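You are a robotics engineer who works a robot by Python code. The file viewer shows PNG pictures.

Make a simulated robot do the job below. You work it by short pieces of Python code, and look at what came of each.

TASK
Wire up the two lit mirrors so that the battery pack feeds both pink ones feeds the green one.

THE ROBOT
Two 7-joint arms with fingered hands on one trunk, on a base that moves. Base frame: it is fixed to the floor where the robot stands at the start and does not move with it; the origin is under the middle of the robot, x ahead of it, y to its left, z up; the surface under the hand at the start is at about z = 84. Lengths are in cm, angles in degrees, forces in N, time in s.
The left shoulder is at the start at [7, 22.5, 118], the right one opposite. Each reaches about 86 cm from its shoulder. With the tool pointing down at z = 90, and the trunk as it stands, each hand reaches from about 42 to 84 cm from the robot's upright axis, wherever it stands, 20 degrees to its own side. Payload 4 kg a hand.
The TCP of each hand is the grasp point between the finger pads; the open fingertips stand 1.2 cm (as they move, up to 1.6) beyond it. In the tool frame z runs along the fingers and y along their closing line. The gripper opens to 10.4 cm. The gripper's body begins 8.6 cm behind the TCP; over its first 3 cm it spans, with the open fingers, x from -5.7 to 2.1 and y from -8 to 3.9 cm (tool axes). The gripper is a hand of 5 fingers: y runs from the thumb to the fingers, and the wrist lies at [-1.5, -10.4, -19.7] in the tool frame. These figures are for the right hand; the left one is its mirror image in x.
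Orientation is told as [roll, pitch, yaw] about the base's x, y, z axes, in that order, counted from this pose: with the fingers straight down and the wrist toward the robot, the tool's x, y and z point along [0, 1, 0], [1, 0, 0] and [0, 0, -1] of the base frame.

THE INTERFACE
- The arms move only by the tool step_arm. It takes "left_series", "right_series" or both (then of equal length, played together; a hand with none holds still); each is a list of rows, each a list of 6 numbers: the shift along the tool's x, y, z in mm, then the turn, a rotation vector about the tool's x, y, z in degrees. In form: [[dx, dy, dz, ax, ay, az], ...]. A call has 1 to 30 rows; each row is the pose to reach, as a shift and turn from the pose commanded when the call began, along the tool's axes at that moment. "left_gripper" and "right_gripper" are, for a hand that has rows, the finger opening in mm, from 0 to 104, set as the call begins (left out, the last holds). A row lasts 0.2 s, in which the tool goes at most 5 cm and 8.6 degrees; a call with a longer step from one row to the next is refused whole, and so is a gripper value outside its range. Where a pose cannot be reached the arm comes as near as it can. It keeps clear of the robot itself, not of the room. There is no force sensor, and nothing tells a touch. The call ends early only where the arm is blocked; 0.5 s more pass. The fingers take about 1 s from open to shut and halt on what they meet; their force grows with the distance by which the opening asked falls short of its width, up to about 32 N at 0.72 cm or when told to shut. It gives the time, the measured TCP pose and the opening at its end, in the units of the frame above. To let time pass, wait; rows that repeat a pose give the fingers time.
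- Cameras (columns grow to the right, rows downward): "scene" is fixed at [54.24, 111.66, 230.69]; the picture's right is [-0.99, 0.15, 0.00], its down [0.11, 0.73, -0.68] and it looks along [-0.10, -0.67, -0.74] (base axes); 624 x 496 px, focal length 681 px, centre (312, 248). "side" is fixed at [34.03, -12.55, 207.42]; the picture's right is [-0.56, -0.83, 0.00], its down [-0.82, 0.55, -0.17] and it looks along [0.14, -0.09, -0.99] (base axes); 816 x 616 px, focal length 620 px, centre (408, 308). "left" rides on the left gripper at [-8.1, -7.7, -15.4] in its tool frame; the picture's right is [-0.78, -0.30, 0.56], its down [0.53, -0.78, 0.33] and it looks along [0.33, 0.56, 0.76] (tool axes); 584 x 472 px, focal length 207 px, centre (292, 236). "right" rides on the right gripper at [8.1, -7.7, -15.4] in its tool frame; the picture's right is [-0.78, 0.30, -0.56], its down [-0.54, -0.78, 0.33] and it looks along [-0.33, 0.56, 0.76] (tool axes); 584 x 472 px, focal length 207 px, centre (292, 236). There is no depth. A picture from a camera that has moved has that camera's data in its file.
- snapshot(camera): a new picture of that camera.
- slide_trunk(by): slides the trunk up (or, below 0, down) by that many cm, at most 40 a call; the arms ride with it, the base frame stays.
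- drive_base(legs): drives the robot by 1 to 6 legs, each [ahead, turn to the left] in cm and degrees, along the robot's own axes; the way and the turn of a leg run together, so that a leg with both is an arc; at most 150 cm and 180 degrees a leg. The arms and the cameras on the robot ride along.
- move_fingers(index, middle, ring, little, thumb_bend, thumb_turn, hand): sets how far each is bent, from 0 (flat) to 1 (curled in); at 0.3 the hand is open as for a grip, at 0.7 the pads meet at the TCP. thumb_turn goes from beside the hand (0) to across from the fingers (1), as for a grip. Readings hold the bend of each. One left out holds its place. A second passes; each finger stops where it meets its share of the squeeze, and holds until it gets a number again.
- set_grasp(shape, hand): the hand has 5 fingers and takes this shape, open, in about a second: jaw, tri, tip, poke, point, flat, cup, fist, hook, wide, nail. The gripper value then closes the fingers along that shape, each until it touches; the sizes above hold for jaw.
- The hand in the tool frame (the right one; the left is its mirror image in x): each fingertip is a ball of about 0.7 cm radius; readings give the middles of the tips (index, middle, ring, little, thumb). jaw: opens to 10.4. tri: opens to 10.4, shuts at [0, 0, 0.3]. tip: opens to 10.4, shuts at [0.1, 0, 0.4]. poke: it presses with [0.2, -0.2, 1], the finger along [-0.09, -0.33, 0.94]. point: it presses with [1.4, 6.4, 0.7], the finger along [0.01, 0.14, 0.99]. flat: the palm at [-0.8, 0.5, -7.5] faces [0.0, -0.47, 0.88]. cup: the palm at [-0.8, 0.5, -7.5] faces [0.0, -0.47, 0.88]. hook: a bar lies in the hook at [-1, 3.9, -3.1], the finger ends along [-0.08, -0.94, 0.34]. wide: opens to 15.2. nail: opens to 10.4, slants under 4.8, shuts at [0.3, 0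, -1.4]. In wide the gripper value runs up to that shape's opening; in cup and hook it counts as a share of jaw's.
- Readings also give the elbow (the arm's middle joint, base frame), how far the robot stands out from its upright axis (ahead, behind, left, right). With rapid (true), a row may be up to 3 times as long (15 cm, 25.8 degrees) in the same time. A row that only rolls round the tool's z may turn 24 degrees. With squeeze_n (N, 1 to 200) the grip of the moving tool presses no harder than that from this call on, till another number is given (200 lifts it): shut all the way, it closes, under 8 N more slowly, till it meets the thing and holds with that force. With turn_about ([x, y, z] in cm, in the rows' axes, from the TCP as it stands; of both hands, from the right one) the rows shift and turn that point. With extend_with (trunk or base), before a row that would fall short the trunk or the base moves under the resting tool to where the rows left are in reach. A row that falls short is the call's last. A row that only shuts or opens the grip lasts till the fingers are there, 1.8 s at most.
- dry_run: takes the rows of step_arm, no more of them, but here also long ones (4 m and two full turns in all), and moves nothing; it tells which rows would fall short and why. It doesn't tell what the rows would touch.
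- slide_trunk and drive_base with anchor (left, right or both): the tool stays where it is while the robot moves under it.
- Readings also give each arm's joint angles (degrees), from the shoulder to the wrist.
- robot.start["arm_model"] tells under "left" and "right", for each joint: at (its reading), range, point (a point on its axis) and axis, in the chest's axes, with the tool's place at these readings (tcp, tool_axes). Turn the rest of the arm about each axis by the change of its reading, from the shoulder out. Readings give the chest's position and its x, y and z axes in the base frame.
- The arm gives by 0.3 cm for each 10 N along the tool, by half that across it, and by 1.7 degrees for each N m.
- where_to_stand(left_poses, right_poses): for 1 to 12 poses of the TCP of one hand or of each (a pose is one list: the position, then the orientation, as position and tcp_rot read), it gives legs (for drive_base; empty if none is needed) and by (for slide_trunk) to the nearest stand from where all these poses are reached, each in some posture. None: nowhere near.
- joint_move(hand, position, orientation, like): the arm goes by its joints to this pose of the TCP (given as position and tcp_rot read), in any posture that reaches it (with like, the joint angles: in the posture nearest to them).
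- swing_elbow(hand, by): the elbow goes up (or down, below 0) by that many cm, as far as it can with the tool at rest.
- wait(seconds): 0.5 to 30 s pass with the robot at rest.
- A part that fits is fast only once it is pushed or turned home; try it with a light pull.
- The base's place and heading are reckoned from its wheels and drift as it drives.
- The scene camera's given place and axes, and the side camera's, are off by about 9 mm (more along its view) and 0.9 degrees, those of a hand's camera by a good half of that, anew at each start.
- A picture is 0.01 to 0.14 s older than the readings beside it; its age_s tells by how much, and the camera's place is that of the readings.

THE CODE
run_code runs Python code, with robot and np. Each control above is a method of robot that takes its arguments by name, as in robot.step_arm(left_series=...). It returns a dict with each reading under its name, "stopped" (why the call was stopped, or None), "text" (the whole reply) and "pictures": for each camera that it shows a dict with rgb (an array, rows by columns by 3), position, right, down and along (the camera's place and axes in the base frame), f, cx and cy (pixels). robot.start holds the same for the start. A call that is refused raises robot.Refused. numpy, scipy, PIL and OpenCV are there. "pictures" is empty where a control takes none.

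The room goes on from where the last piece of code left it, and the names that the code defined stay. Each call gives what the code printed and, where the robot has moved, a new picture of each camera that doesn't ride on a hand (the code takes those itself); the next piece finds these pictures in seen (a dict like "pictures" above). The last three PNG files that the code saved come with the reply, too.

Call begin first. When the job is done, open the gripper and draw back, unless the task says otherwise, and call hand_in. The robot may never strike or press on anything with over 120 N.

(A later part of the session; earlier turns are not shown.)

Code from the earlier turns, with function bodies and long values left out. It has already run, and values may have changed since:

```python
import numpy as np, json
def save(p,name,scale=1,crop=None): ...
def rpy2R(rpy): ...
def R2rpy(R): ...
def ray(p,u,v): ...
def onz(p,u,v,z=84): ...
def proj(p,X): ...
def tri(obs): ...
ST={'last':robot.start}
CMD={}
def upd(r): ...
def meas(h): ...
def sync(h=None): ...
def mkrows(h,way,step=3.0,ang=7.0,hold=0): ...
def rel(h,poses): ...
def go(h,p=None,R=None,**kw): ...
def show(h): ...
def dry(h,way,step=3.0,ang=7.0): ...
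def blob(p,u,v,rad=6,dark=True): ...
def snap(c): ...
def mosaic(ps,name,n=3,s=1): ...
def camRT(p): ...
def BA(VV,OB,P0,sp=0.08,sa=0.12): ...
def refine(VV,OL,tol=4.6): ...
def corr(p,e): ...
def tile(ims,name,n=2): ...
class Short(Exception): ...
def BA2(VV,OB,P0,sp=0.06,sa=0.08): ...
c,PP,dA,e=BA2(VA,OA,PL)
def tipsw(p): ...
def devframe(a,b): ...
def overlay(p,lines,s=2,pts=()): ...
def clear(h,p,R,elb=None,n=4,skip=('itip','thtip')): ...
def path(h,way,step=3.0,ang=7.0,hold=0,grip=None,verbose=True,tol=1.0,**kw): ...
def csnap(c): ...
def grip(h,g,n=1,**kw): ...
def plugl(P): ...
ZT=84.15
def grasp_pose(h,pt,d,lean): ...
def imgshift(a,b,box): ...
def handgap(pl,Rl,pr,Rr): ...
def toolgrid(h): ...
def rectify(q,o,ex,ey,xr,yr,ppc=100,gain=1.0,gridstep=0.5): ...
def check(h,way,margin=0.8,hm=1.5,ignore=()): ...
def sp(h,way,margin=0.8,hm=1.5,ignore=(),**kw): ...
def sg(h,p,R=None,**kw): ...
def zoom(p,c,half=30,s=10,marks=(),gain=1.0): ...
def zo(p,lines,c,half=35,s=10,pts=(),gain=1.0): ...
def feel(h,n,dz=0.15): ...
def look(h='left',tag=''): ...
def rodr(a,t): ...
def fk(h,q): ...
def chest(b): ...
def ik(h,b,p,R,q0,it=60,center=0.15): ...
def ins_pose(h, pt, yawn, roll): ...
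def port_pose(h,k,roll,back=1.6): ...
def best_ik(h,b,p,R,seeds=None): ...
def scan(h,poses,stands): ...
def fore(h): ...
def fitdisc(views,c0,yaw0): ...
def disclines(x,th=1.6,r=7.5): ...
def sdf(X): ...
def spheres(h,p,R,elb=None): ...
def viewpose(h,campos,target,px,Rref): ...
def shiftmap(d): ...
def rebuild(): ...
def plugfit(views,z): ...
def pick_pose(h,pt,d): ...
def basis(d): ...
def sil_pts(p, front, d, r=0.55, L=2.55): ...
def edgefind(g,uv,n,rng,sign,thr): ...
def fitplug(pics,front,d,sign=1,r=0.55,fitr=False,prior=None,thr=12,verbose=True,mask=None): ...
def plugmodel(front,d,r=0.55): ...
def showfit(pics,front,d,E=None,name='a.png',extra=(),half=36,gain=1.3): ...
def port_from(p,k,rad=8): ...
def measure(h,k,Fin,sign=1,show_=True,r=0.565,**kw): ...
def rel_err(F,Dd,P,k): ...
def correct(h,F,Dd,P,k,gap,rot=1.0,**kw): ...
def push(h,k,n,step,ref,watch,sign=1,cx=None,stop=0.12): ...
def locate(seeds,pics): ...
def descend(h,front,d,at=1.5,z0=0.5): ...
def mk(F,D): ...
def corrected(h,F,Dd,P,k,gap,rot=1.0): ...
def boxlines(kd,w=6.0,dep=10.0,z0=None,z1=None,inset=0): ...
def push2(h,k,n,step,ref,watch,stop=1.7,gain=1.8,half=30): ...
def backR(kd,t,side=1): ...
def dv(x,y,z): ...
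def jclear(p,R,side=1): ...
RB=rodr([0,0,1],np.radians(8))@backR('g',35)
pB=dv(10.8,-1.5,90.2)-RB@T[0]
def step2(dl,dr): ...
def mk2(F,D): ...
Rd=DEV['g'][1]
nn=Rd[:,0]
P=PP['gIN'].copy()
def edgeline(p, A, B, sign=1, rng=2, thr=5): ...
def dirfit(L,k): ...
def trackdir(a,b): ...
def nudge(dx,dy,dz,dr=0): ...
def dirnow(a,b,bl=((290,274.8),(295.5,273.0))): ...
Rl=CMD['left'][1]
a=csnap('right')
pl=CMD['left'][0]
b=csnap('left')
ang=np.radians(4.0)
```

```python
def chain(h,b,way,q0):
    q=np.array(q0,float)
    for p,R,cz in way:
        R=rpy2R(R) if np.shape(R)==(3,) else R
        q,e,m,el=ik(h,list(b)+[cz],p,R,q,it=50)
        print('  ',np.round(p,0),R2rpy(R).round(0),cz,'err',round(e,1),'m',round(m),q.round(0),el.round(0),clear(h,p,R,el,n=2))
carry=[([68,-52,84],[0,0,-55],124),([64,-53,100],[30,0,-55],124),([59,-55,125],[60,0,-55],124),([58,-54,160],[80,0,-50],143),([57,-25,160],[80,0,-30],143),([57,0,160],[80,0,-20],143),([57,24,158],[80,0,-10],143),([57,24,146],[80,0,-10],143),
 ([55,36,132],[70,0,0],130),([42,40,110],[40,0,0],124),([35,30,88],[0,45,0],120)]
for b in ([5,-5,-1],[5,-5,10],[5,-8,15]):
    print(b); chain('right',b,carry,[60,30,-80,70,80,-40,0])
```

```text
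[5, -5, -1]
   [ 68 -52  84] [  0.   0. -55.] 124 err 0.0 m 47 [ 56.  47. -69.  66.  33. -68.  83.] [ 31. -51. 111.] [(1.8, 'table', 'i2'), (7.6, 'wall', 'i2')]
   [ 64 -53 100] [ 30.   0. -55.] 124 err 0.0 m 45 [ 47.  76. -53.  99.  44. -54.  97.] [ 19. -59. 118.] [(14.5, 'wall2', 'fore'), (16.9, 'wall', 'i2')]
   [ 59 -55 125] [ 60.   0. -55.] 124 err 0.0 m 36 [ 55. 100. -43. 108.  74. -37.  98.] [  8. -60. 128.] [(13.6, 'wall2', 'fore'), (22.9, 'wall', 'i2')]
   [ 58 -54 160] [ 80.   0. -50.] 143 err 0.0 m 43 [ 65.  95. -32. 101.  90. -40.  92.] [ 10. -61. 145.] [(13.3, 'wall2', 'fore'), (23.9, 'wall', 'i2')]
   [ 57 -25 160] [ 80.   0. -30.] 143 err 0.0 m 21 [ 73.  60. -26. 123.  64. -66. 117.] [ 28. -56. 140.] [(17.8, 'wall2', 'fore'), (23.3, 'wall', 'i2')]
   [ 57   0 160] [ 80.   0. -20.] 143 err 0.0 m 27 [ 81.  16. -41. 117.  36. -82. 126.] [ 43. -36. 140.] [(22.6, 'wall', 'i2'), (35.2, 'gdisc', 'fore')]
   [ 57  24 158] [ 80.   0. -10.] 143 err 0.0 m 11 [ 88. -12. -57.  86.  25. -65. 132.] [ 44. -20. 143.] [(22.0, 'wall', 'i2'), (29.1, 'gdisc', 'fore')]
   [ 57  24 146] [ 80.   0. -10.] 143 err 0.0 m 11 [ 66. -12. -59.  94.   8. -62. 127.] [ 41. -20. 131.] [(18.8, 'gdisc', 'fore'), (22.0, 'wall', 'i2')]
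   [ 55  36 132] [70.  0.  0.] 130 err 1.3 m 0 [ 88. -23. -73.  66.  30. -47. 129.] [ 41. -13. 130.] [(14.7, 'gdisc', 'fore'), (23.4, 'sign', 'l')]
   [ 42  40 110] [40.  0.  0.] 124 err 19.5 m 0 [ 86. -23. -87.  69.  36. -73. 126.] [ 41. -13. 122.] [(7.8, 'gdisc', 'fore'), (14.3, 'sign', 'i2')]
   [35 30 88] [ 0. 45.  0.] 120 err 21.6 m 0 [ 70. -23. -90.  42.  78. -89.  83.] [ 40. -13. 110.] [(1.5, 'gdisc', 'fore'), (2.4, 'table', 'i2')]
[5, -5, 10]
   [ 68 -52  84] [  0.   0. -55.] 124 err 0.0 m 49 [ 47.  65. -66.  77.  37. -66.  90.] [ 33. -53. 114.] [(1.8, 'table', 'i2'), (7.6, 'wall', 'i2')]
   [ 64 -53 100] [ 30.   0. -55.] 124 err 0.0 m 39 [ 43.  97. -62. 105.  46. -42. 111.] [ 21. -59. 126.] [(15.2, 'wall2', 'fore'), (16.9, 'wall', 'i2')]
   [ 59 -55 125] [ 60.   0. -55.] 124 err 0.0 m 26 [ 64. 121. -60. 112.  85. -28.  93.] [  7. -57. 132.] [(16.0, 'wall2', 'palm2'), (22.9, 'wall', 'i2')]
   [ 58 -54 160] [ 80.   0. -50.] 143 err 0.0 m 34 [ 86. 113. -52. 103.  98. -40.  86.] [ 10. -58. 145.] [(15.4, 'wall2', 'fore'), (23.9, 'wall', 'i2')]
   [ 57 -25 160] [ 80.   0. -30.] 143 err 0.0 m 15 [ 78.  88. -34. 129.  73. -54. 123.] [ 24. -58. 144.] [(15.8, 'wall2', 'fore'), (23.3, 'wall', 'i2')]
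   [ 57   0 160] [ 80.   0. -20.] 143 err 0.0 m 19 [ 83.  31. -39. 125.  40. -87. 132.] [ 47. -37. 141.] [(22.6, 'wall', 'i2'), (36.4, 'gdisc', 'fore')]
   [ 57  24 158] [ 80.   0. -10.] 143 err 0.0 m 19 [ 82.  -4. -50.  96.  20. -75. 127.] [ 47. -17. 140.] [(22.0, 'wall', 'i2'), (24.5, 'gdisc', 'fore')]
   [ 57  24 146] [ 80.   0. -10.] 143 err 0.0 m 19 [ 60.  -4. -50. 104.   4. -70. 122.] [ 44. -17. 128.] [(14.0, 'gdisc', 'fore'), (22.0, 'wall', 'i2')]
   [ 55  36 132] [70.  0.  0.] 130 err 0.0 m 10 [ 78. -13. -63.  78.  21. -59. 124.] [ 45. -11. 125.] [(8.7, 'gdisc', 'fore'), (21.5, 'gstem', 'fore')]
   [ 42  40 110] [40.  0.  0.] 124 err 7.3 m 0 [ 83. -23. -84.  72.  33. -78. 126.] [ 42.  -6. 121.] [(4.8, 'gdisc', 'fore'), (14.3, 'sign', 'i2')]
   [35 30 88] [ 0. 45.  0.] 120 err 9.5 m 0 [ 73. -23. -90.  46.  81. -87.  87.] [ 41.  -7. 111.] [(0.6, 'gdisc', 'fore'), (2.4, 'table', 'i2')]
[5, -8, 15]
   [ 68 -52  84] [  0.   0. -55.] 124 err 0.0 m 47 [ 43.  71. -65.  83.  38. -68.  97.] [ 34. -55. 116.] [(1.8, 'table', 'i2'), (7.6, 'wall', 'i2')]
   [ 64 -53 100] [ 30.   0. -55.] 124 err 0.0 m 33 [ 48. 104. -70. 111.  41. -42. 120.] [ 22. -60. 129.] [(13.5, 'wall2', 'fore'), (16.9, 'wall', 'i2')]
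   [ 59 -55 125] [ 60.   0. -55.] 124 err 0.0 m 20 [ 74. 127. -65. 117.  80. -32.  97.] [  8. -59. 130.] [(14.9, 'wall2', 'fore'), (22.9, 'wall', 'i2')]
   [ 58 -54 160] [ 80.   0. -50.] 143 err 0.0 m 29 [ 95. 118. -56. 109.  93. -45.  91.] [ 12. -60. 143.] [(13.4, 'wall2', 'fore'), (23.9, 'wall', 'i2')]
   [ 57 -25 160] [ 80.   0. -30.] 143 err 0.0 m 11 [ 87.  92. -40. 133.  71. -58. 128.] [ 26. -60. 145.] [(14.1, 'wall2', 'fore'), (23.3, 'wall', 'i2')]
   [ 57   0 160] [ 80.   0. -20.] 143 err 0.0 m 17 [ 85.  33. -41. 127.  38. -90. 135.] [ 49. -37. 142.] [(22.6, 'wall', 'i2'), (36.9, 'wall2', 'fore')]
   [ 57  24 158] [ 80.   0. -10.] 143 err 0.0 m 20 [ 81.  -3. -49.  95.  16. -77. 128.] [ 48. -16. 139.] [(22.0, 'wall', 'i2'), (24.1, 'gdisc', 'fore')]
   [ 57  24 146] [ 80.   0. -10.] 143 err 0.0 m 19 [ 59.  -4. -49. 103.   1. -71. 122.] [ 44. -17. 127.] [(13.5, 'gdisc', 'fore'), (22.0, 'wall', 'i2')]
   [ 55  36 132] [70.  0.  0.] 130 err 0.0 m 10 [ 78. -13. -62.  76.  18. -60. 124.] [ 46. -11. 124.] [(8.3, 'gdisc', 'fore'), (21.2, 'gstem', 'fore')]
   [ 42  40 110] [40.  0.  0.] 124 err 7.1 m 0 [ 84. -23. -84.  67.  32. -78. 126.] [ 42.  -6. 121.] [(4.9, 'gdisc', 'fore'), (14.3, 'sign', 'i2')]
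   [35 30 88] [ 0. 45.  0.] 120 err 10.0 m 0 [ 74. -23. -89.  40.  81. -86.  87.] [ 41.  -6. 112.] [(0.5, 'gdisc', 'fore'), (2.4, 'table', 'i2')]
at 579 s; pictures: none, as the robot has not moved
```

```python
carry=[([68,-52,84],[0,0,-55],124),([64,-53,100],[30,0,-55],124),([59,-55,125],[60,0,-55],124),([58,-54,160],[70,0,-55],143),([57,-25,160],[60,0,-40],143),([57,0,160],[60,0,-20],143),([57,24,158],[60,0,0],143),([57,24,146],[60,0,0],143),
 ([55,36,132],[60,0,10],135),([42,40,110],[40,0,10],130),([35,30,88],[0,45,0],130)]
for b in ([0,-3,45],[0,-3,60],[-3,-8,55]):
    print(b); chain('right',b,carry,[40,70,-80,70,80,-40,0])
```

```text
[0, -3, 45]
   [ 68 -52  84] [  0.   0. -55.] 124 err 0.0 m 45 [ 19. 102. -91.  72.  65. -23. 112.] [ 43. -38. 128.] [(1.8, 'table', 'i2'), (7.6, 'wall', 'i2')]
   [ 64 -53 100] [ 30.   0. -55.] 124 err 0.0 m 12 [  58.  135. -107.   93.   58.  -10.  109.] [ 25. -45. 135.] [(16.9, 'wall', 'i2'), (17.3, 'table', 'l')]
   [ 59 -55 125] [ 60.   0. -55.] 124 err 0.0 m 4 [   1.  143. -122.   93.   97.   67.  132.] [ 35. -30. 149.] [(16.0, 'wall2', 'palm2'), (22.9, 'wall', 'i2')]
   [ 58 -54 160] [ 70.   0. -55.] 143 err 0.9 m 0 [  -8.  147. -132.   84.  103.   84.  157.] [ 36. -26. 170.] [(16.8, 'wall2', 'palm2'), (24.1, 'wall', 'i2')]
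   [ 57 -25 160] [ 60.   0. -40.] 143 err 17.0 m 0 [ -59.  147. -142.  123.  110.  115.  157.] [ 50. -12. 158.] [(23.8, 'wall', 'i2'), (41.5, 'gdisc', 'fore')]
   [ 57   0 160] [ 60.  -0. -20.] 143 err 45.3 m 0 [ -66.  147. -147.  144.   37.  115.  133.] [ 51. -10. 156.] [(22.4, 'wall', 'i2'), (38.6, 'gdisc', 'fore')]
   [ 57  24 158] [60.  0.  0.] 143 err 60.1 m 0 [-65. 147. -46. 144.  33. 115. -52.] [ 52. -10. 153.] [(21.4, 'wall', 'i2'), (36.3, 'gdisc', 'fore')]
   [ 57  24 146] [60.  0.  0.] 143 err 6.1 m 0 [-12. 147.  -1. 123. 164.  23.  63.] [ 39. -21. 170.] [(21.4, 'wall', 'i2'), (35.6, 'pdisc', 'l')]
   [ 55  36 132] [60.  0. 10.] 135 err 9.7 m 0 [-33. 147.  14. 110. 164.  27.  52.] [ 45. -14. 157.] [(22.7, 'wall', 'i1'), (24.2, 'sign', 'l')]
   [ 42  40 110] [40.  0. 10.] 130 err 39.7 m 0 [-66. 147.  71. 136. 164.  93. -20.] [ 51.  -7. 141.] [(13.9, 'sign', 'i2'), (18.8, 'gdisc', 'fore')]
   [35 30 88] [ 0. 45.  0.] 130 err 25.8 m 0 [-66. 147.  16.  96. 161. -14.  74.] [ 52.  -8. 140.] [(2.4, 'table', 'i2'), (2.5, 'bbox', 'palmL')]
[0, -3, 60]
   [ 68 -52  84] [  0.   0. -55.] 124 err 0.0 m 5 [  44.  104. -142.   65.   74.   -3.  121.] [ 48. -29. 128.] [(1.8, 'table', 'i2'), (7.6, 'wall', 'i2')]
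   [ 64 -53 100] [ 30.   0. -55.] 124 err 0.0 m 8 [  50.  139. -131.   83.   78.   14.  105.] [ 33. -36. 139.] [(16.9, 'wall', 'i2'), (17.3, 'table', 'l')]
   [ 59 -55 125] [ 60.   0. -55.] 124 err 0.2 m 0 [  27.  147. -145.   80.   86.   64.  137.] [ 33. -30. 147.] [(16.0, 'wall2', 'palm2'), (22.9, 'wall', 'i2')]
   [ 58 -54 160] [ 70.   0. -55.] 143 err 4.9 m 0 [  18.  147. -147.   70.   91.   78.  159.] [ 34. -26. 168.] [(16.8, 'wall2', 'palm2'), (24.1, 'wall', 'i2')]
   [ 57 -25 160] [ 60.   0. -40.] 143 err 3.5 m 0 [ -40.  147. -147.  115.  106.  115.  151.] [ 47.  -4. 165.] [(23.8, 'wall', 'i2'), (43.1, 'wall2', 'wrist')]
   [ 57   0 160] [ 60.  -0. -20.] 143 err 30.3 m 0 [ -65.  147. -147.  138.   88.  115.  152.] [ 51.   3. 156.] [(22.4, 'wall', 'i2'), (39.1, 'gdisc', 'fore')]
   [ 57  24 158] [60.  0.  0.] 143 err 53.5 m 0 [ -66.  147. -147.  144.   43.  115.  146.] [ 51.   3. 156.] [(21.4, 'wall', 'i2'), (38.7, 'gdisc', 'fore')]
   [ 57  24 146] [60.  0.  0.] 143 err 42.4 m 0 [-63. 147. -90. 144. 124. 108. 129.] [ 52.   2. 155.] [(21.4, 'wall', 'i2'), (35.6, 'pdisc', 'l')]
   [ 55  36 132] [60.  0. 10.] 135 err 3.2 m 0 [-21. 147.  -5. 120. 164.  29.  56.] [ 44.  -7. 160.] [(22.7, 'wall', 'i1'), (24.2, 'sign', 'l')]
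   [ 42  40 110] [40.  0. 10.] 130 err 24.6 m 0 [-60. 144.  42. 136. 164.  74.  -1.] [ 51.   4. 143.] [(13.9, 'sign', 'i2'), (22.0, 'gdisc', 'fore')]
   [35 30 88] [ 0. 45.  0.] 130 err 13.0 m 0 [-66. 147.  30.  99. 111. -31. 111.] [ 51.   6. 140.] [(2.4, 'table', 'i2'), (2.5, 'bbox', 'palmL')]
[-3, -8, 55]
   [ 68 -52  84] [  0.   0. -55.] 124 err 0.0 m 44 [ 14. 103. -99.  71.  72. -15. 120.] [ 45. -35. 129.] [(1.8, 'table', 'i2'), (7.6, 'wall', 'i2')]
   [ 64 -53 100] [ 30.   0. -55.] 124 err 0.0 m 5 [  62.  142. -112.   93.   56.  -12.  113.] [ 25. -46. 135.] [(16.9, 'wall', 'i2'), (17.3, 'table', 'l')]
   [ 59 -55 125] [ 60.   0. -55.] 124 err 0.0 m 5 [   4.  142. -133.   94.  101.   69.  133.] [ 35. -30. 149.] [(16.0, 'wall2', 'palm2'), (22.9, 'wall', 'i2')]
   [ 58 -54 160] [ 70.   0. -55.] 143 err 0.6 m 0 [  -4.  147. -141.   85.  103.   82.  157.] [ 35. -26. 170.] [(16.8, 'wall2', 'palm2'), (24.1, 'wall', 'i2')]
   [ 57 -25 160] [ 60.   0. -40.] 143 err 10.0 m 0 [ -59.  147. -144.  121.  115.  115.  163.] [ 48.  -8. 158.] [(23.8, 'wall', 'i2'), (40.8, 'gdisc', 'fore')]
   [ 57   0 160] [ 60.  -0. -20.] 143 err 41.6 m 0 [ -66.  147. -147.  144.   83.  115.  162.] [ 49.  -6. 156.] [(22.4, 'wall', 'i2'), (38.1, 'gdisc', 'fore')]
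   [ 57  24 158] [60.  0.  0.] 143 err 56.5 m 0 [ -66.  147. -147.  144.   -4.  115.   92.] [ 49.  -6. 156.] [(21.4, 'wall', 'i2'), (38.1, 'gdisc', 'fore')]
   [ 57  24 146] [60.  0.  0.] 143 err 47.9 m 0 [-50. 147. -66. 144. 141.  92. 121.] [ 47.  -9. 160.] [(21.4, 'wall', 'i2'), (35.6, 'pdisc', 'l')]
   [ 55  36 132] [60.  0. 10.] 135 err 8.3 m 0 [-33. 147.   4. 105. 164.  24.  58.] [ 44. -12. 157.] [(22.7, 'wall', 'i1'), (24.2, 'sign', 'l')]
   [ 42  40 110] [40.  0. 10.] 130 err 29.3 m 0 [-66. 147.  56. 121. 164.  73. -17.] [ 48.  -3. 141.] [(13.9, 'sign', 'i2'), (19.6, 'gdisc', 'fore')]
   [35 30 88] [ 0. 45.  0.] 130 err 20.8 m 0 [-66. 147.  37.  85. 122. -39.  97.] [ 49.  -3. 140.] [(2.4, 'table', 'i2'), (2.5, 'bbox', 'palmL')]
at 579 s; pictures: none, as the robot has not moved
```

```python
wl=[([27,2,99],[0,50,100]),([25,8,106],[0,20,55]),([20,22,112],[0,0,15]),([15,33,114],[0,0,15])]
print(check('left',wl)); dry('left',wl); sp('left',wl,step=3)
wr=[([48,-22,106],RB),([30,-38,114],[0,-10,0]),([18,-40,114],[0,0,-10])]
dry('right',wr); path('right',wr,step=3)
r=upd(robot.set_grasp(shape='nail',hand='right')); grip('right',25,n=2,squeeze_n=20)
```

```text
((5.0, 'table', 'i2'), (np.float64(23.2), 'th2', 'th2'), np.True_)
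every row is in reach
left fingertips at the last pose, as now bent (base frame): [[16.8, 33.2, 115.2], [14.4, 33.7, 118.5], [13.7, 35.2, 119.4], [13.3, 36.3, 120.0], [13.3, 32.3, 115.3]]
left p [ 14.98  32.99 113.97] rpy [0.0, 0.0, 15.1] err [-0.02 -0.01 -0.03] 0.1 open 2.28 elb [-22.08, 45.11, 124.75] q [98.6, 101.9, -78.4, 134.9, 77.0, -78.9, 44.8] t 584.2
right hand would fall short: row 19 (row 19: joint 4 at its end (1 is at the shoulder); short by 2.2 cm and 2.0 degrees; the last pose is in reach with the trunk moved by -5.0 cm; with extend_with the robot looks for a place from which the rows are in reach)
right fingertips at the last pose, as now bent (base frame): [[22.0, -39.9, 113.6], [21.7, -41.6, 113.7], [21.4, -43.3, 114.0], [21.4, -44.7, 115.3], [10.4, -34.2, 116.4]]
TEXT: ['right hand out of reach, approached as far as the arm can: row 19 (row 19: joint 4 at its end (1 is at the shoulder); short by 2.2 cm and 2.0 degrees)']
right p [ 20.07 -39.65 114.  ] rpy [0.4, -1.4, -8.3] err [2.07 0.35 0.  ] 2.2 open 11.65 elb [-7.57, -64.95, 126.58] q [108.8, 89.5, -87.7, 143.8, 72.1, -86.4, 65.8] t 588.5
Traceback (most recent call last):
  File "code147", line 4, in <module>
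    dry('right',wr); path('right',wr,step=3)
                     ~~~~^^^^^^^^^^^^^^^^^^^
  File "code22", line 16, in path
    show(h); sync(h); raise Short(h)
                      ^^^^^^^^^^^^^^
Short: right
at 588 s; pictures: scene, side
```

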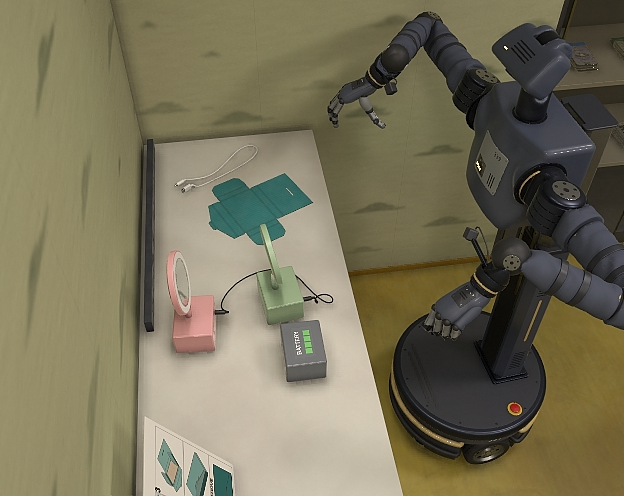

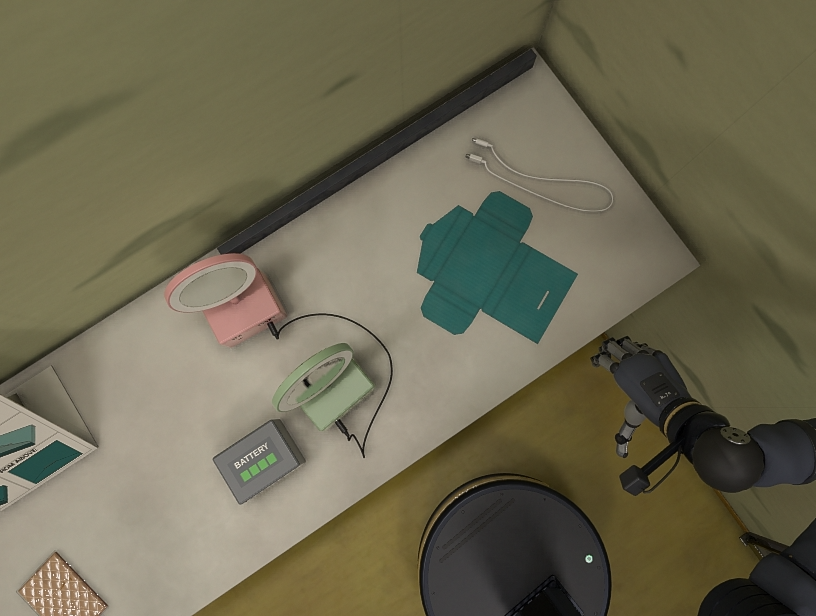

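```python
go('right',[24,-40,114],[0,0,-10])
r=upd(robot.set_grasp(shape='nail',hand='right')); grip('right',25,n=2,squeeze_n=20)
def pose(): 
    t=ST['last']['text']; l=[x for x in t.split('\n') if x.startswith('robot x')][0]; return np.array(eval(l.split(':')[1]))
def driveto(x,y,hd,back=False):
    b=pose(); d=np.array([x,y])-b[:2]; a=np.degrees(np.arctan2(d[1],d[0])); L=np.linalg.norm(d)
    if back: a+=180; L=-L
    w=lambda t:(t+180)%360-180
    legs=[l for l in [[0,w(a-b[2])],[L,0],[0,w(hd-a)]] if abs(l[0])+abs(l[1])>0.3]; print(legs)
    r=upd(robot.drive_base(legs=[[float(u),float(v)] for u,v in legs])); sync(); print(r.get('stopped'),pose()); return r
driveto(4,-6,-1); show('left'); show('right')
```

```text
right p [ 24.09 -40.02 114.02] rpy [-0.6, 0.0, -9.7] err [ 0.09 -0.02  0.02] 0.7 open 11.66 elb [-4.31, -64.33, 127.31] q [106.5, 83.3, -88.2, 135.5, 70.6, -86.1, 64.7] t 589.3
25 open 2.52 idx [0.17, 1.97, -1.42] th [0.17, -2.06, -1.45] mid [-0.85, -0.42, -4.75] [0.71, 0.93, 0.95, 0.96, 0.5, 1.0]
[[0, np.float64(4.8981996766288205)], [np.float64(25.21345077533022), 0], [0, np.float64(-9.89819967662882)]]
None [ 3.85 -6.11 -1.1 ]
left p [ 42.65  33.71 113.75] rpy [-0.1, -0.1, 9.9] err [0. 0. 0.] 0.0 open 2.28 elb [6.45, 48.62, 125.18] q [98.3, 102.2, -78.6, 134.8, 77.0, -78.1, 44.3] t 596.1
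right p [ 45.7  -39.92 113.95] rpy [-0.6, -0.1, -14.9] err [0. 0. 0.] 0.0 open 2.52 elb [15.25, -61.65, 127.05] q [106.4, 83.2, -88.2, 135.7, 70.2, -86.5, 65.4] t 596.1
at 596 s; pictures: scene, side
```

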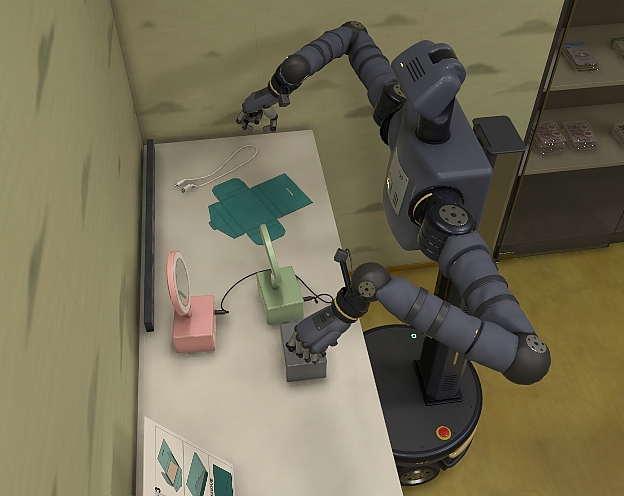

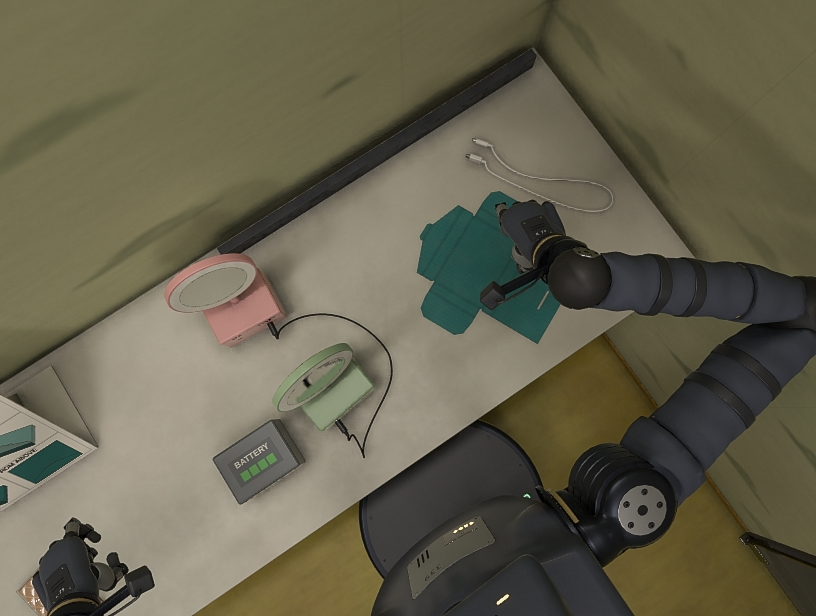

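```python
U0=np.array([68.6,-52.5,85.0])
for cam in ([66,-62,99],[68,-63,100],[64,-63,98]):
  for px in ((145,330),(145,400),(220,400),(100,400)):
    for Rref in ([0,-30,10],[0,-50,-10]):
        p,R=viewpose('right',np.array(cam,float),U0,px,Rref)
        q,e,m,el=ik('right',list(pose())+[125.7],p,R,[60,50,-70,70,90,-40,0])
        c=clear('right',p,R,el,n=1)
        if c[0][0]>2.5 and e<0.5: print(cam,px,Rref,p.round(1),R2rpy(R).round(0),c,round(m),el.round(0))
```

```text
at 596 s; pictures: none, as the robot has not moved
```

```python
out=[]
for cam in ([60,-63,100],[62,-64,104],[58,-64,98],[64,-62,106]):
  for px in ((145,330),(145,400),(220,420),(100,400),(300,430)):
    for Rref in ([0,-30,10],[0,-50,-10],[0,-20,40],[30,-30,0]):
        p,R=viewpose('right',np.array(cam,float),U0,px,Rref)
        q,e,m,el=ik('right',list(pose())+[125.7],p,R,[60,50,-70,70,90,-40,0])
        c=clear('right',p,R,el,n=1)
        if c[0][0]>1.5 and e<0.5: print(cam,px,Rref,p.round(1),R2rpy(R).round(0),c,round(m),el.round(0))
```

```text
at 596 s; pictures: none, as the robot has not moved
```

```python
dU=np.array([np.cos(np.radians(35)),np.sin(np.radians(35)),0]); fU=np.array([69.45,-51.9,ZT+0.8])
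g=fU-1.6*dU; g[2]=ZT; p,R=pick_pose('right',g,dU); print(p,R2rpy(R))
wr=[([58,-48,104],[0,0,-40]),(p+[0,0,7],R)]
print(check('right',wr)); dry('right',wr+[(p,R)]); sp('right',wr,hold=2)
q1=csnap('right')
def usbmodel(front,d,up,L=2.55,W=1.6,T=0.85,l=0.9,w=1.2,t=0.45):
    # up = thickness direction
    d=np.array(d,float)/np.linalg.norm(d); up=np.array(up,float)-d*(d@up); up/=np.linalg.norm(up); s=np.cross(up,d); out=[]
    for x0,x1,a,b in ((0,-L,W/2,T/2),(0,l,w/2,t/2)):
        ring=lambda x:np.array([front+x*d+i*a*s+j*b*up for i,j in ((1,1),(1,-1),(-1,-1),(-1,1),(1,1))])
        r0,r1=ring(x0),ring(x1); out+=[r0,r1]+[np.array([r0[i],r1[i]]) for i in range(4)]
    return out
sU=np.cross([0,0,1],dU)
zo(q1,usbmodel(fU,dU,sU),fU-dU,36,14,gain=1.0).save('a.png'); save(q1,'b.png',2)
```

```text
[ 67.92 -53.03  83.4 ] [  0.   0. -55.]
((8.2, 'table', 'i2'), (np.float64(49.0), 'cam', 'cam'), np.True_)
every row is in reach
right fingertips at the last pose, as now bent (base frame): [[69.2, -54.5, 84.9], [66.9, -53.2, 88.2], [65.4, -53.9, 89.1], [64.4, -54.4, 89.6], [66.8, -51.2, 85.0]]
right p [ 67.88 -53.07  90.44] rpy [0.2, -0.1, -55.0] err [-0.04 -0.04  0.04] 0.2 open 2.52 elb [32.7, -53.07, 120.76] q [80.1, 49.3, -101.8, 69.0, 50.8, -64.4, 90.4] t 599.4
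at 599 s; pictures: scene, side, a.png, b.png
```

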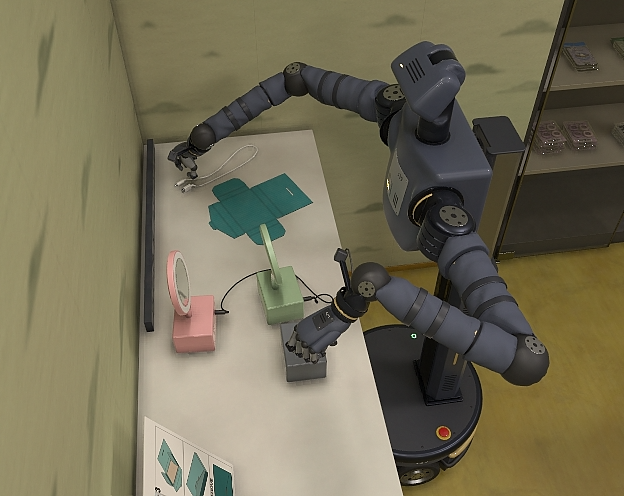

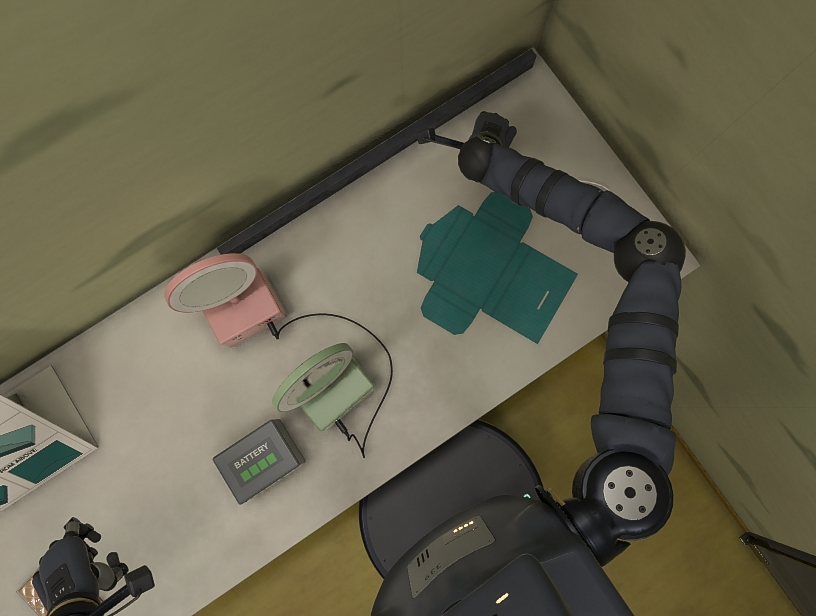

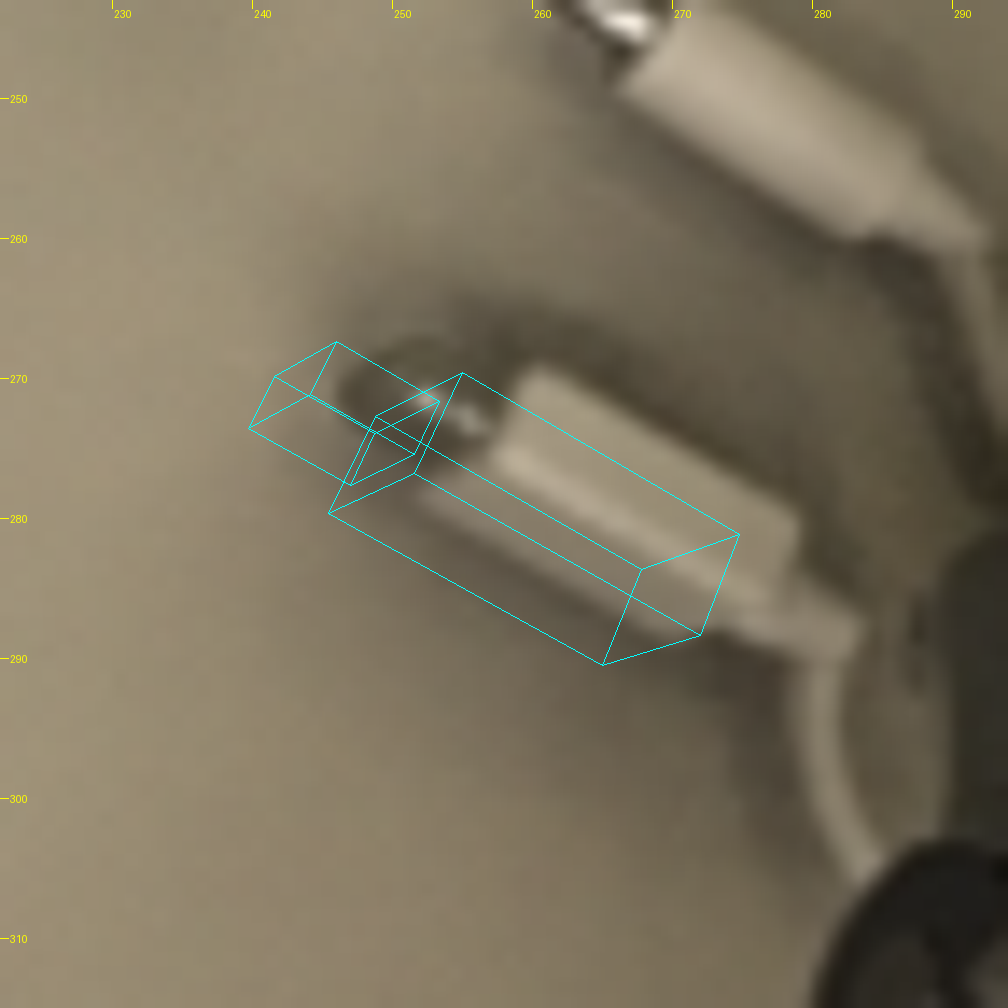

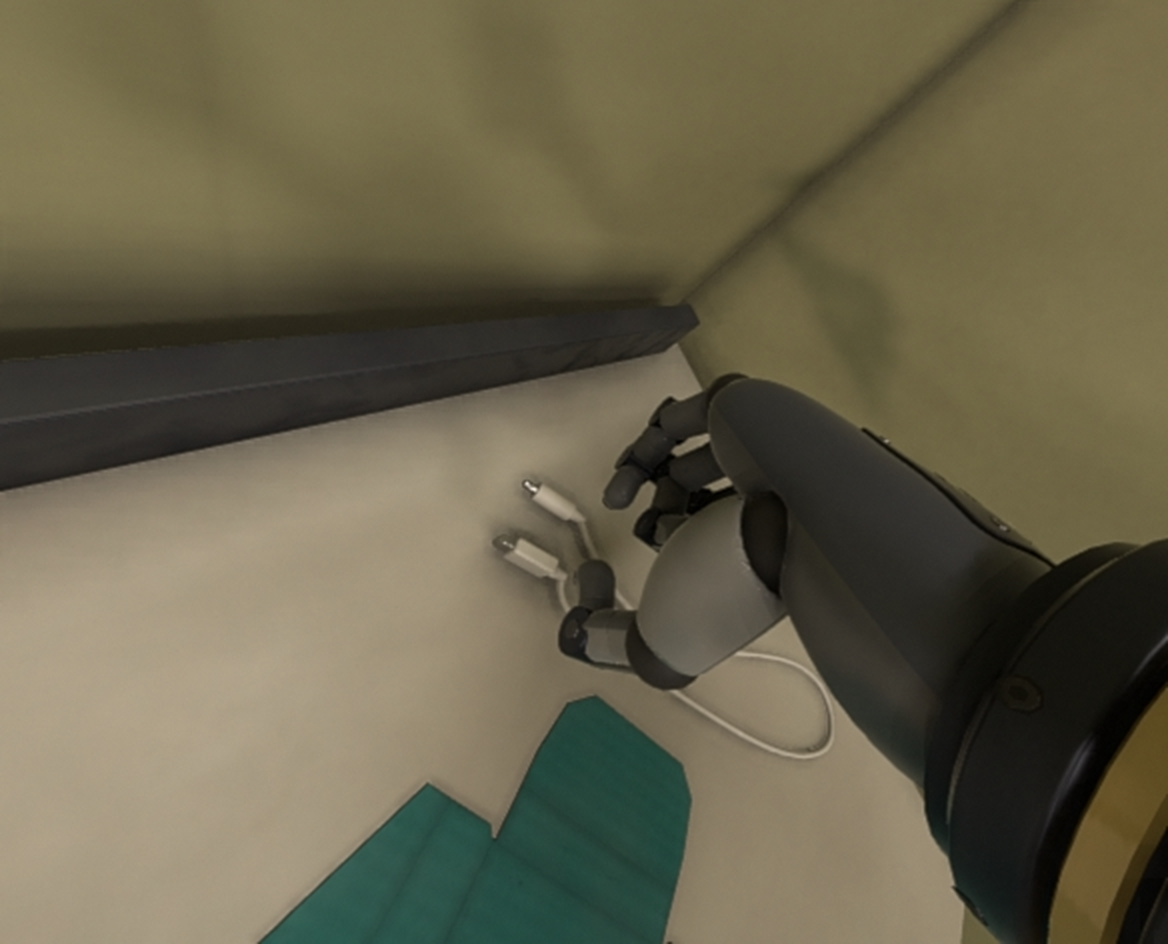

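```python
C=np.array([onz(q1,*uv,ZT+1.6) for uv in ((260.3,268.7),(256.8,275.5),(279.3,280.3),(276.5,287))]); print(C)
fU=(C[0]+C[1])/2; d_=fU-(C[2]+C[3])/2; print(np.linalg.norm(d_),np.degrees(np.arctan2(d_[1],d_[0])),np.linalg.norm(C[0]-C[1]))
dU=d_/np.linalg.norm(d_); fU[2]=ZT+0.8; sU=np.cross([0,0,1],dU)
grip('right',19,n=2)
g=descend('right',fU,dU,at=1.6,z0=1.9)
q2=csnap('right'); zo(q2,usbmodel(fU,dU,sU),fU-dU,36,14,gain=1.2).save('a.png'); print(q2['tips'])
```

```text
[[ 69.52 -52.84  85.75]
 [ 69.07 -52.13  85.75]
 [ 67.43 -54.26  85.75]
 [ 66.99 -53.57  85.75]]
2.531745339170374 34.4871958745957 0.8395747516106089
19 open 1.76 idx [0.31, 1.5, -1.45] th [0.2, -1.6, -1.58] mid [-0.87, -0.36, -4.76] [0.73, 0.94, 0.95, 0.96, 0.5, 1.0]
[ 67.76 -53.6   83.4 ] [  0.     0.   -55.51]
right p [ 67.73 -53.71  85.88] rpy [0.2, 0.0, -55.4] err [-0.03 -0.11 -0.02] 0.2 open 1.88 elb [32.81, -51.92, 118.7] q [74.9, 46.8, -101.4, 63.4, 49.1, -59.7, 91.9] t 601.1
right p [ 67.67 -53.4   85.34] rpy [0.2, -0.1, -55.4] err [-0.11  0.12  0.03] 0.3 open 1.88 elb [33.31, -51.97, 118.24] q [74.3, 46.4, -101.4, 63.0, 48.7, -59.4, 92.4] t 601.8
[[0.3, 1.52, -1.37], [-0.92, -0.41, -4.75], [-2.54, -0.65, -5.59], [-3.67, -0.87, -6.09], [0.2, -1.83, -1.43]]
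at 602 s; pictures: scene, side, a.png
```

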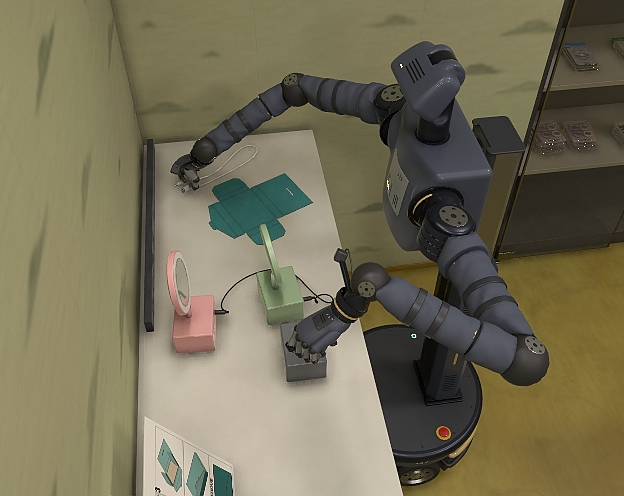

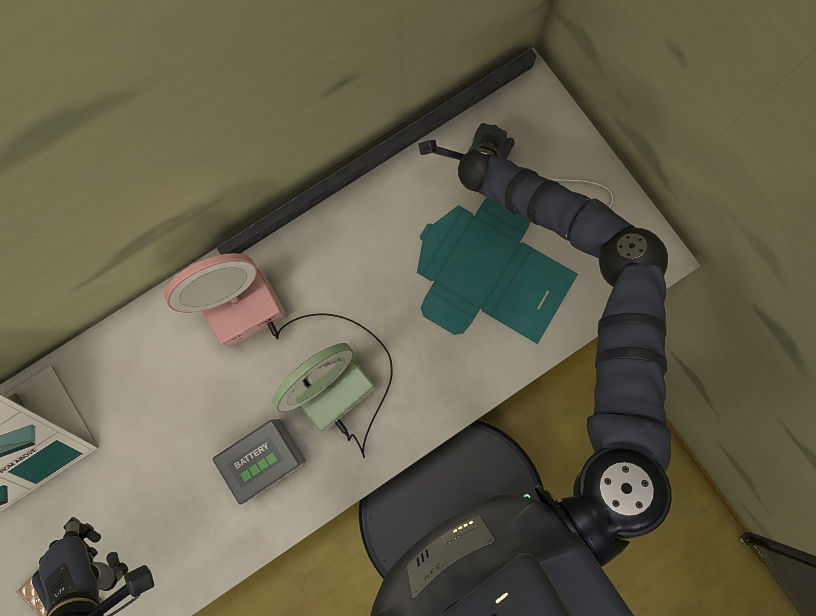

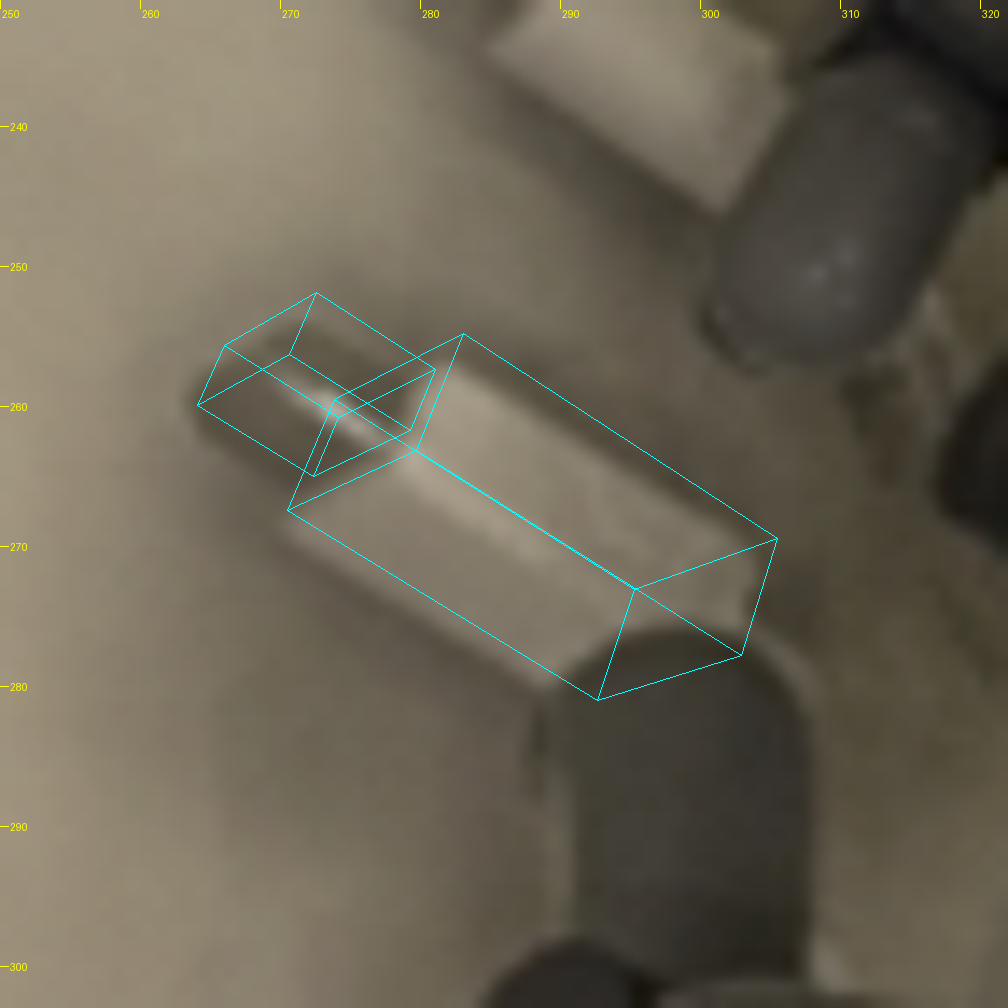

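```python
C=np.array([onz(q2,*uv,ZT+1.6) for uv in ((282,257),(278.3,264.5),(304.3,270.5))]); pos,R=meas('right'); print([(R.T@(c-pos)).round(2) for c in C])
fc=R.T@((C[0]+C[1])/2-pos); print(fc)
dy=fc[1]-(-0.15); dx=fc[0]-(0.27+1.6); print(dx,dy)
go('right',CMD['right'][0]+R[:,1]*dy+R[:,0]*dx,hold=1)
p_=CMD['right'][0].copy(); p_[2]=83.85; go('right',p_,step=0.5,hold=2)
ims=[]; q=look('right','down'); tile(ims,'a.png'); zoom(q,(295,262),36,14,gain=1.3).save('a.png')
```

```text
[array([ 1.88,  0.36, -0.4 ]), array([ 1.94, -0.43, -0.4 ]), array([-0.6 ,  0.43, -0.41])]
[ 1.91 -0.04 -0.4 ]
0.03671338663661161 0.11366448912938583
right p [ 67.88 -53.58  85.41] rpy [0.2, 0.0, -55.4] err [0.01 0.02 0.1 ] 0.2 open 1.88 elb [33.31, -51.97, 118.24] q [74.2, 46.3, -101.4, 62.5, 48.9, -59.2, 92.1] t 602.3
right p [ 67.78 -53.56  83.94] rpy [0.1, -0.3, -55.5] err [-0.09  0.04  0.09] 0.3 open 1.91 elb [33.17, -51.45, 117.69] q [72.6, 45.1, -101.2, 60.5, 48.2, -57.8, 92.6] t 603.6
down 1.91 [0.3, 1.52, -1.37] [0.2, -1.83, -1.43] [0.72, 0.93, 0.95, 0.96, 0.5, 1.0]
at 604 s; pictures: scene, side, a.png
```

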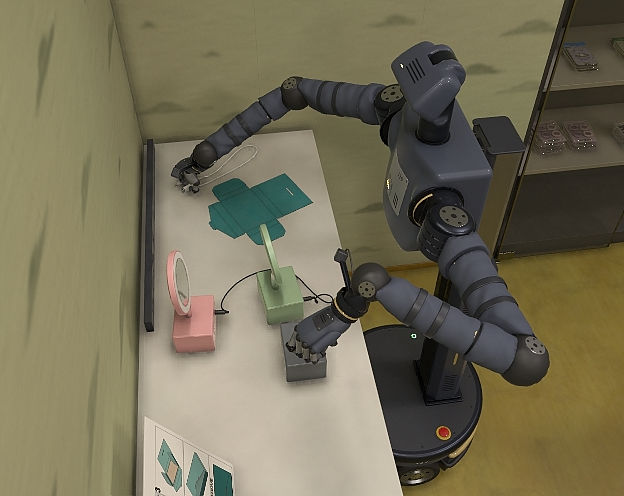

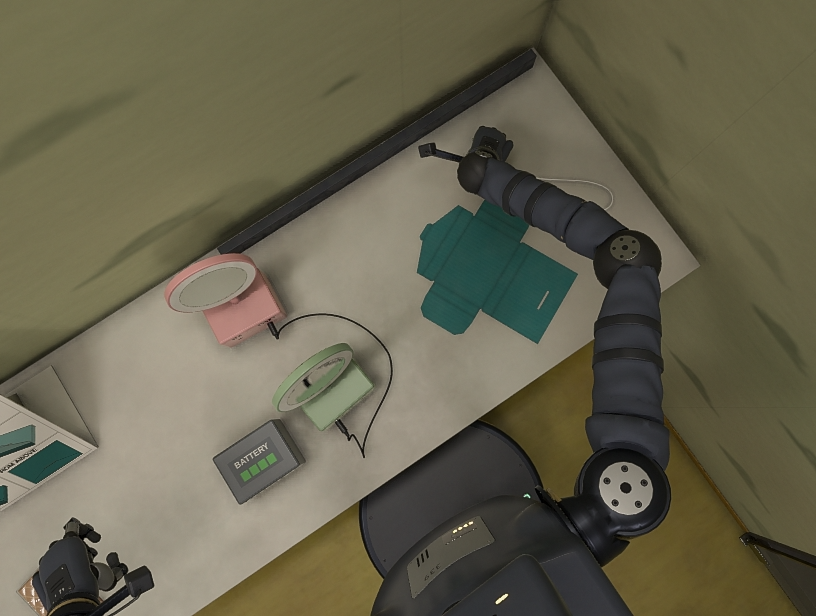

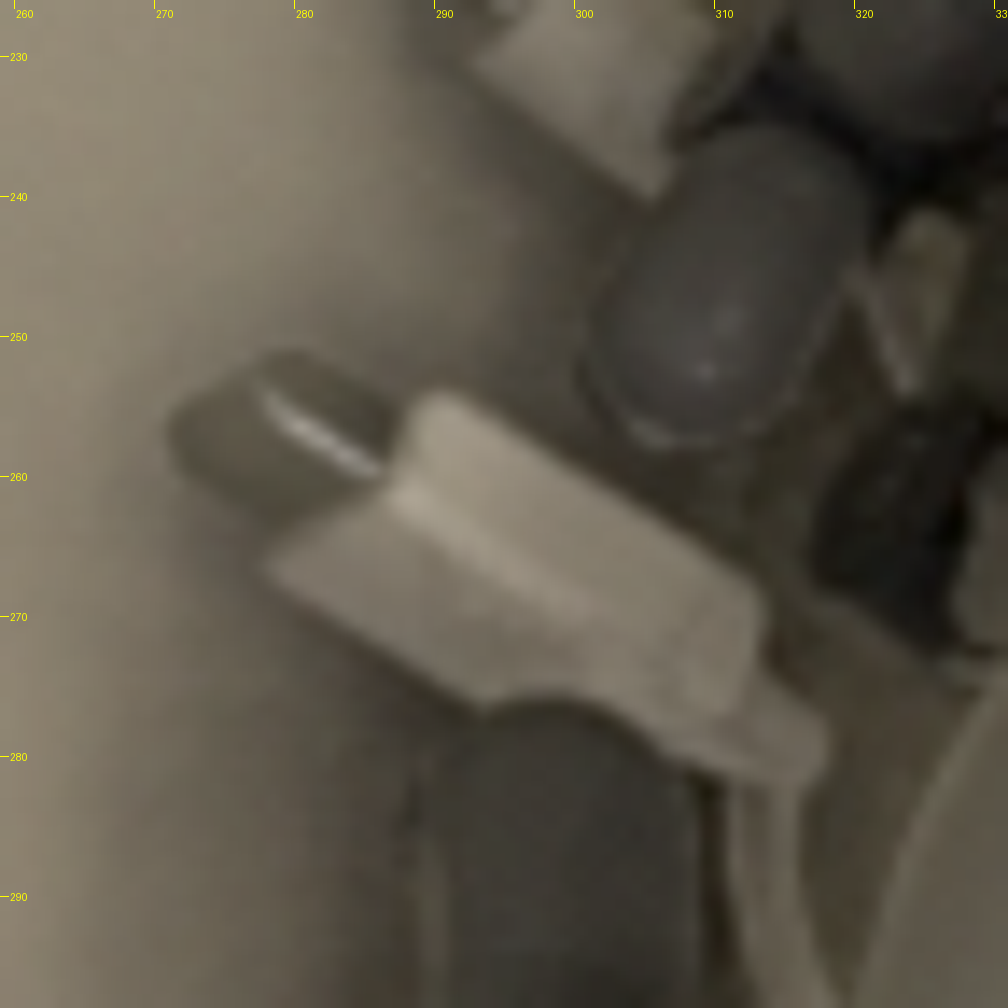

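```python
ims=[]
grip('right',0,squeeze_n=5); grip('right',0,n=2); look('right','5N')
grip('right',0,squeeze_n=12); look('right','12N')
go('right',CMD['right'][0]+[0,0,3],step=0.8,hold=1); look('right','up')
tile(ims,'a.png',3)
```

```text
0 open 0.43 idx [0.36, 0.84, -1.39] th [0.26, -1.22, -1.49] mid [-0.78, -0.45, -5.22] [0.75, 0.96, 0.99, 1.0, 0.5, 1.0]
0 open 0.4 idx [0.36, 0.84, -1.39] th [0.26, -1.22, -1.49] mid [-0.85, -0.27, -5.58] [0.75, 0.99, 1.0, 1.0, 0.5, 1.0]
5N 0.4 [0.36, 0.84, -1.39] [0.26, -1.22, -1.49] [0.75, 0.99, 1.0, 1.0, 0.5, 1.0]
0 open 0.4 idx [0.36, 0.84, -1.39] th [0.26, -1.22, -1.49] mid [-0.86, -0.27, -5.79] [0.75, 1.0, 1.0, 1.0, 0.5, 1.0]
12N 0.4 [0.36, 0.84, -1.39] [0.26, -1.22, -1.49] [0.75, 1.0, 1.0, 1.0, 0.5, 1.0]
right p [ 67.84 -53.61  86.87] rpy [0.2, -0.1, -55.5] err [-0.03 -0.01  0.02] 0.2 open 0.33 elb [33.03, -52.4, 119.15] q [75.9, 47.3, -101.6, 64.5, 49.5, -60.6, 91.7] t 608.0
up 0.33 [0.36, 0.84, -1.39] [0.26, -1.22, -1.49] [0.75, 1.0, 1.0, 1.0, 0.5, 1.0]
at 608 s; pictures: scene, side, a.png
```

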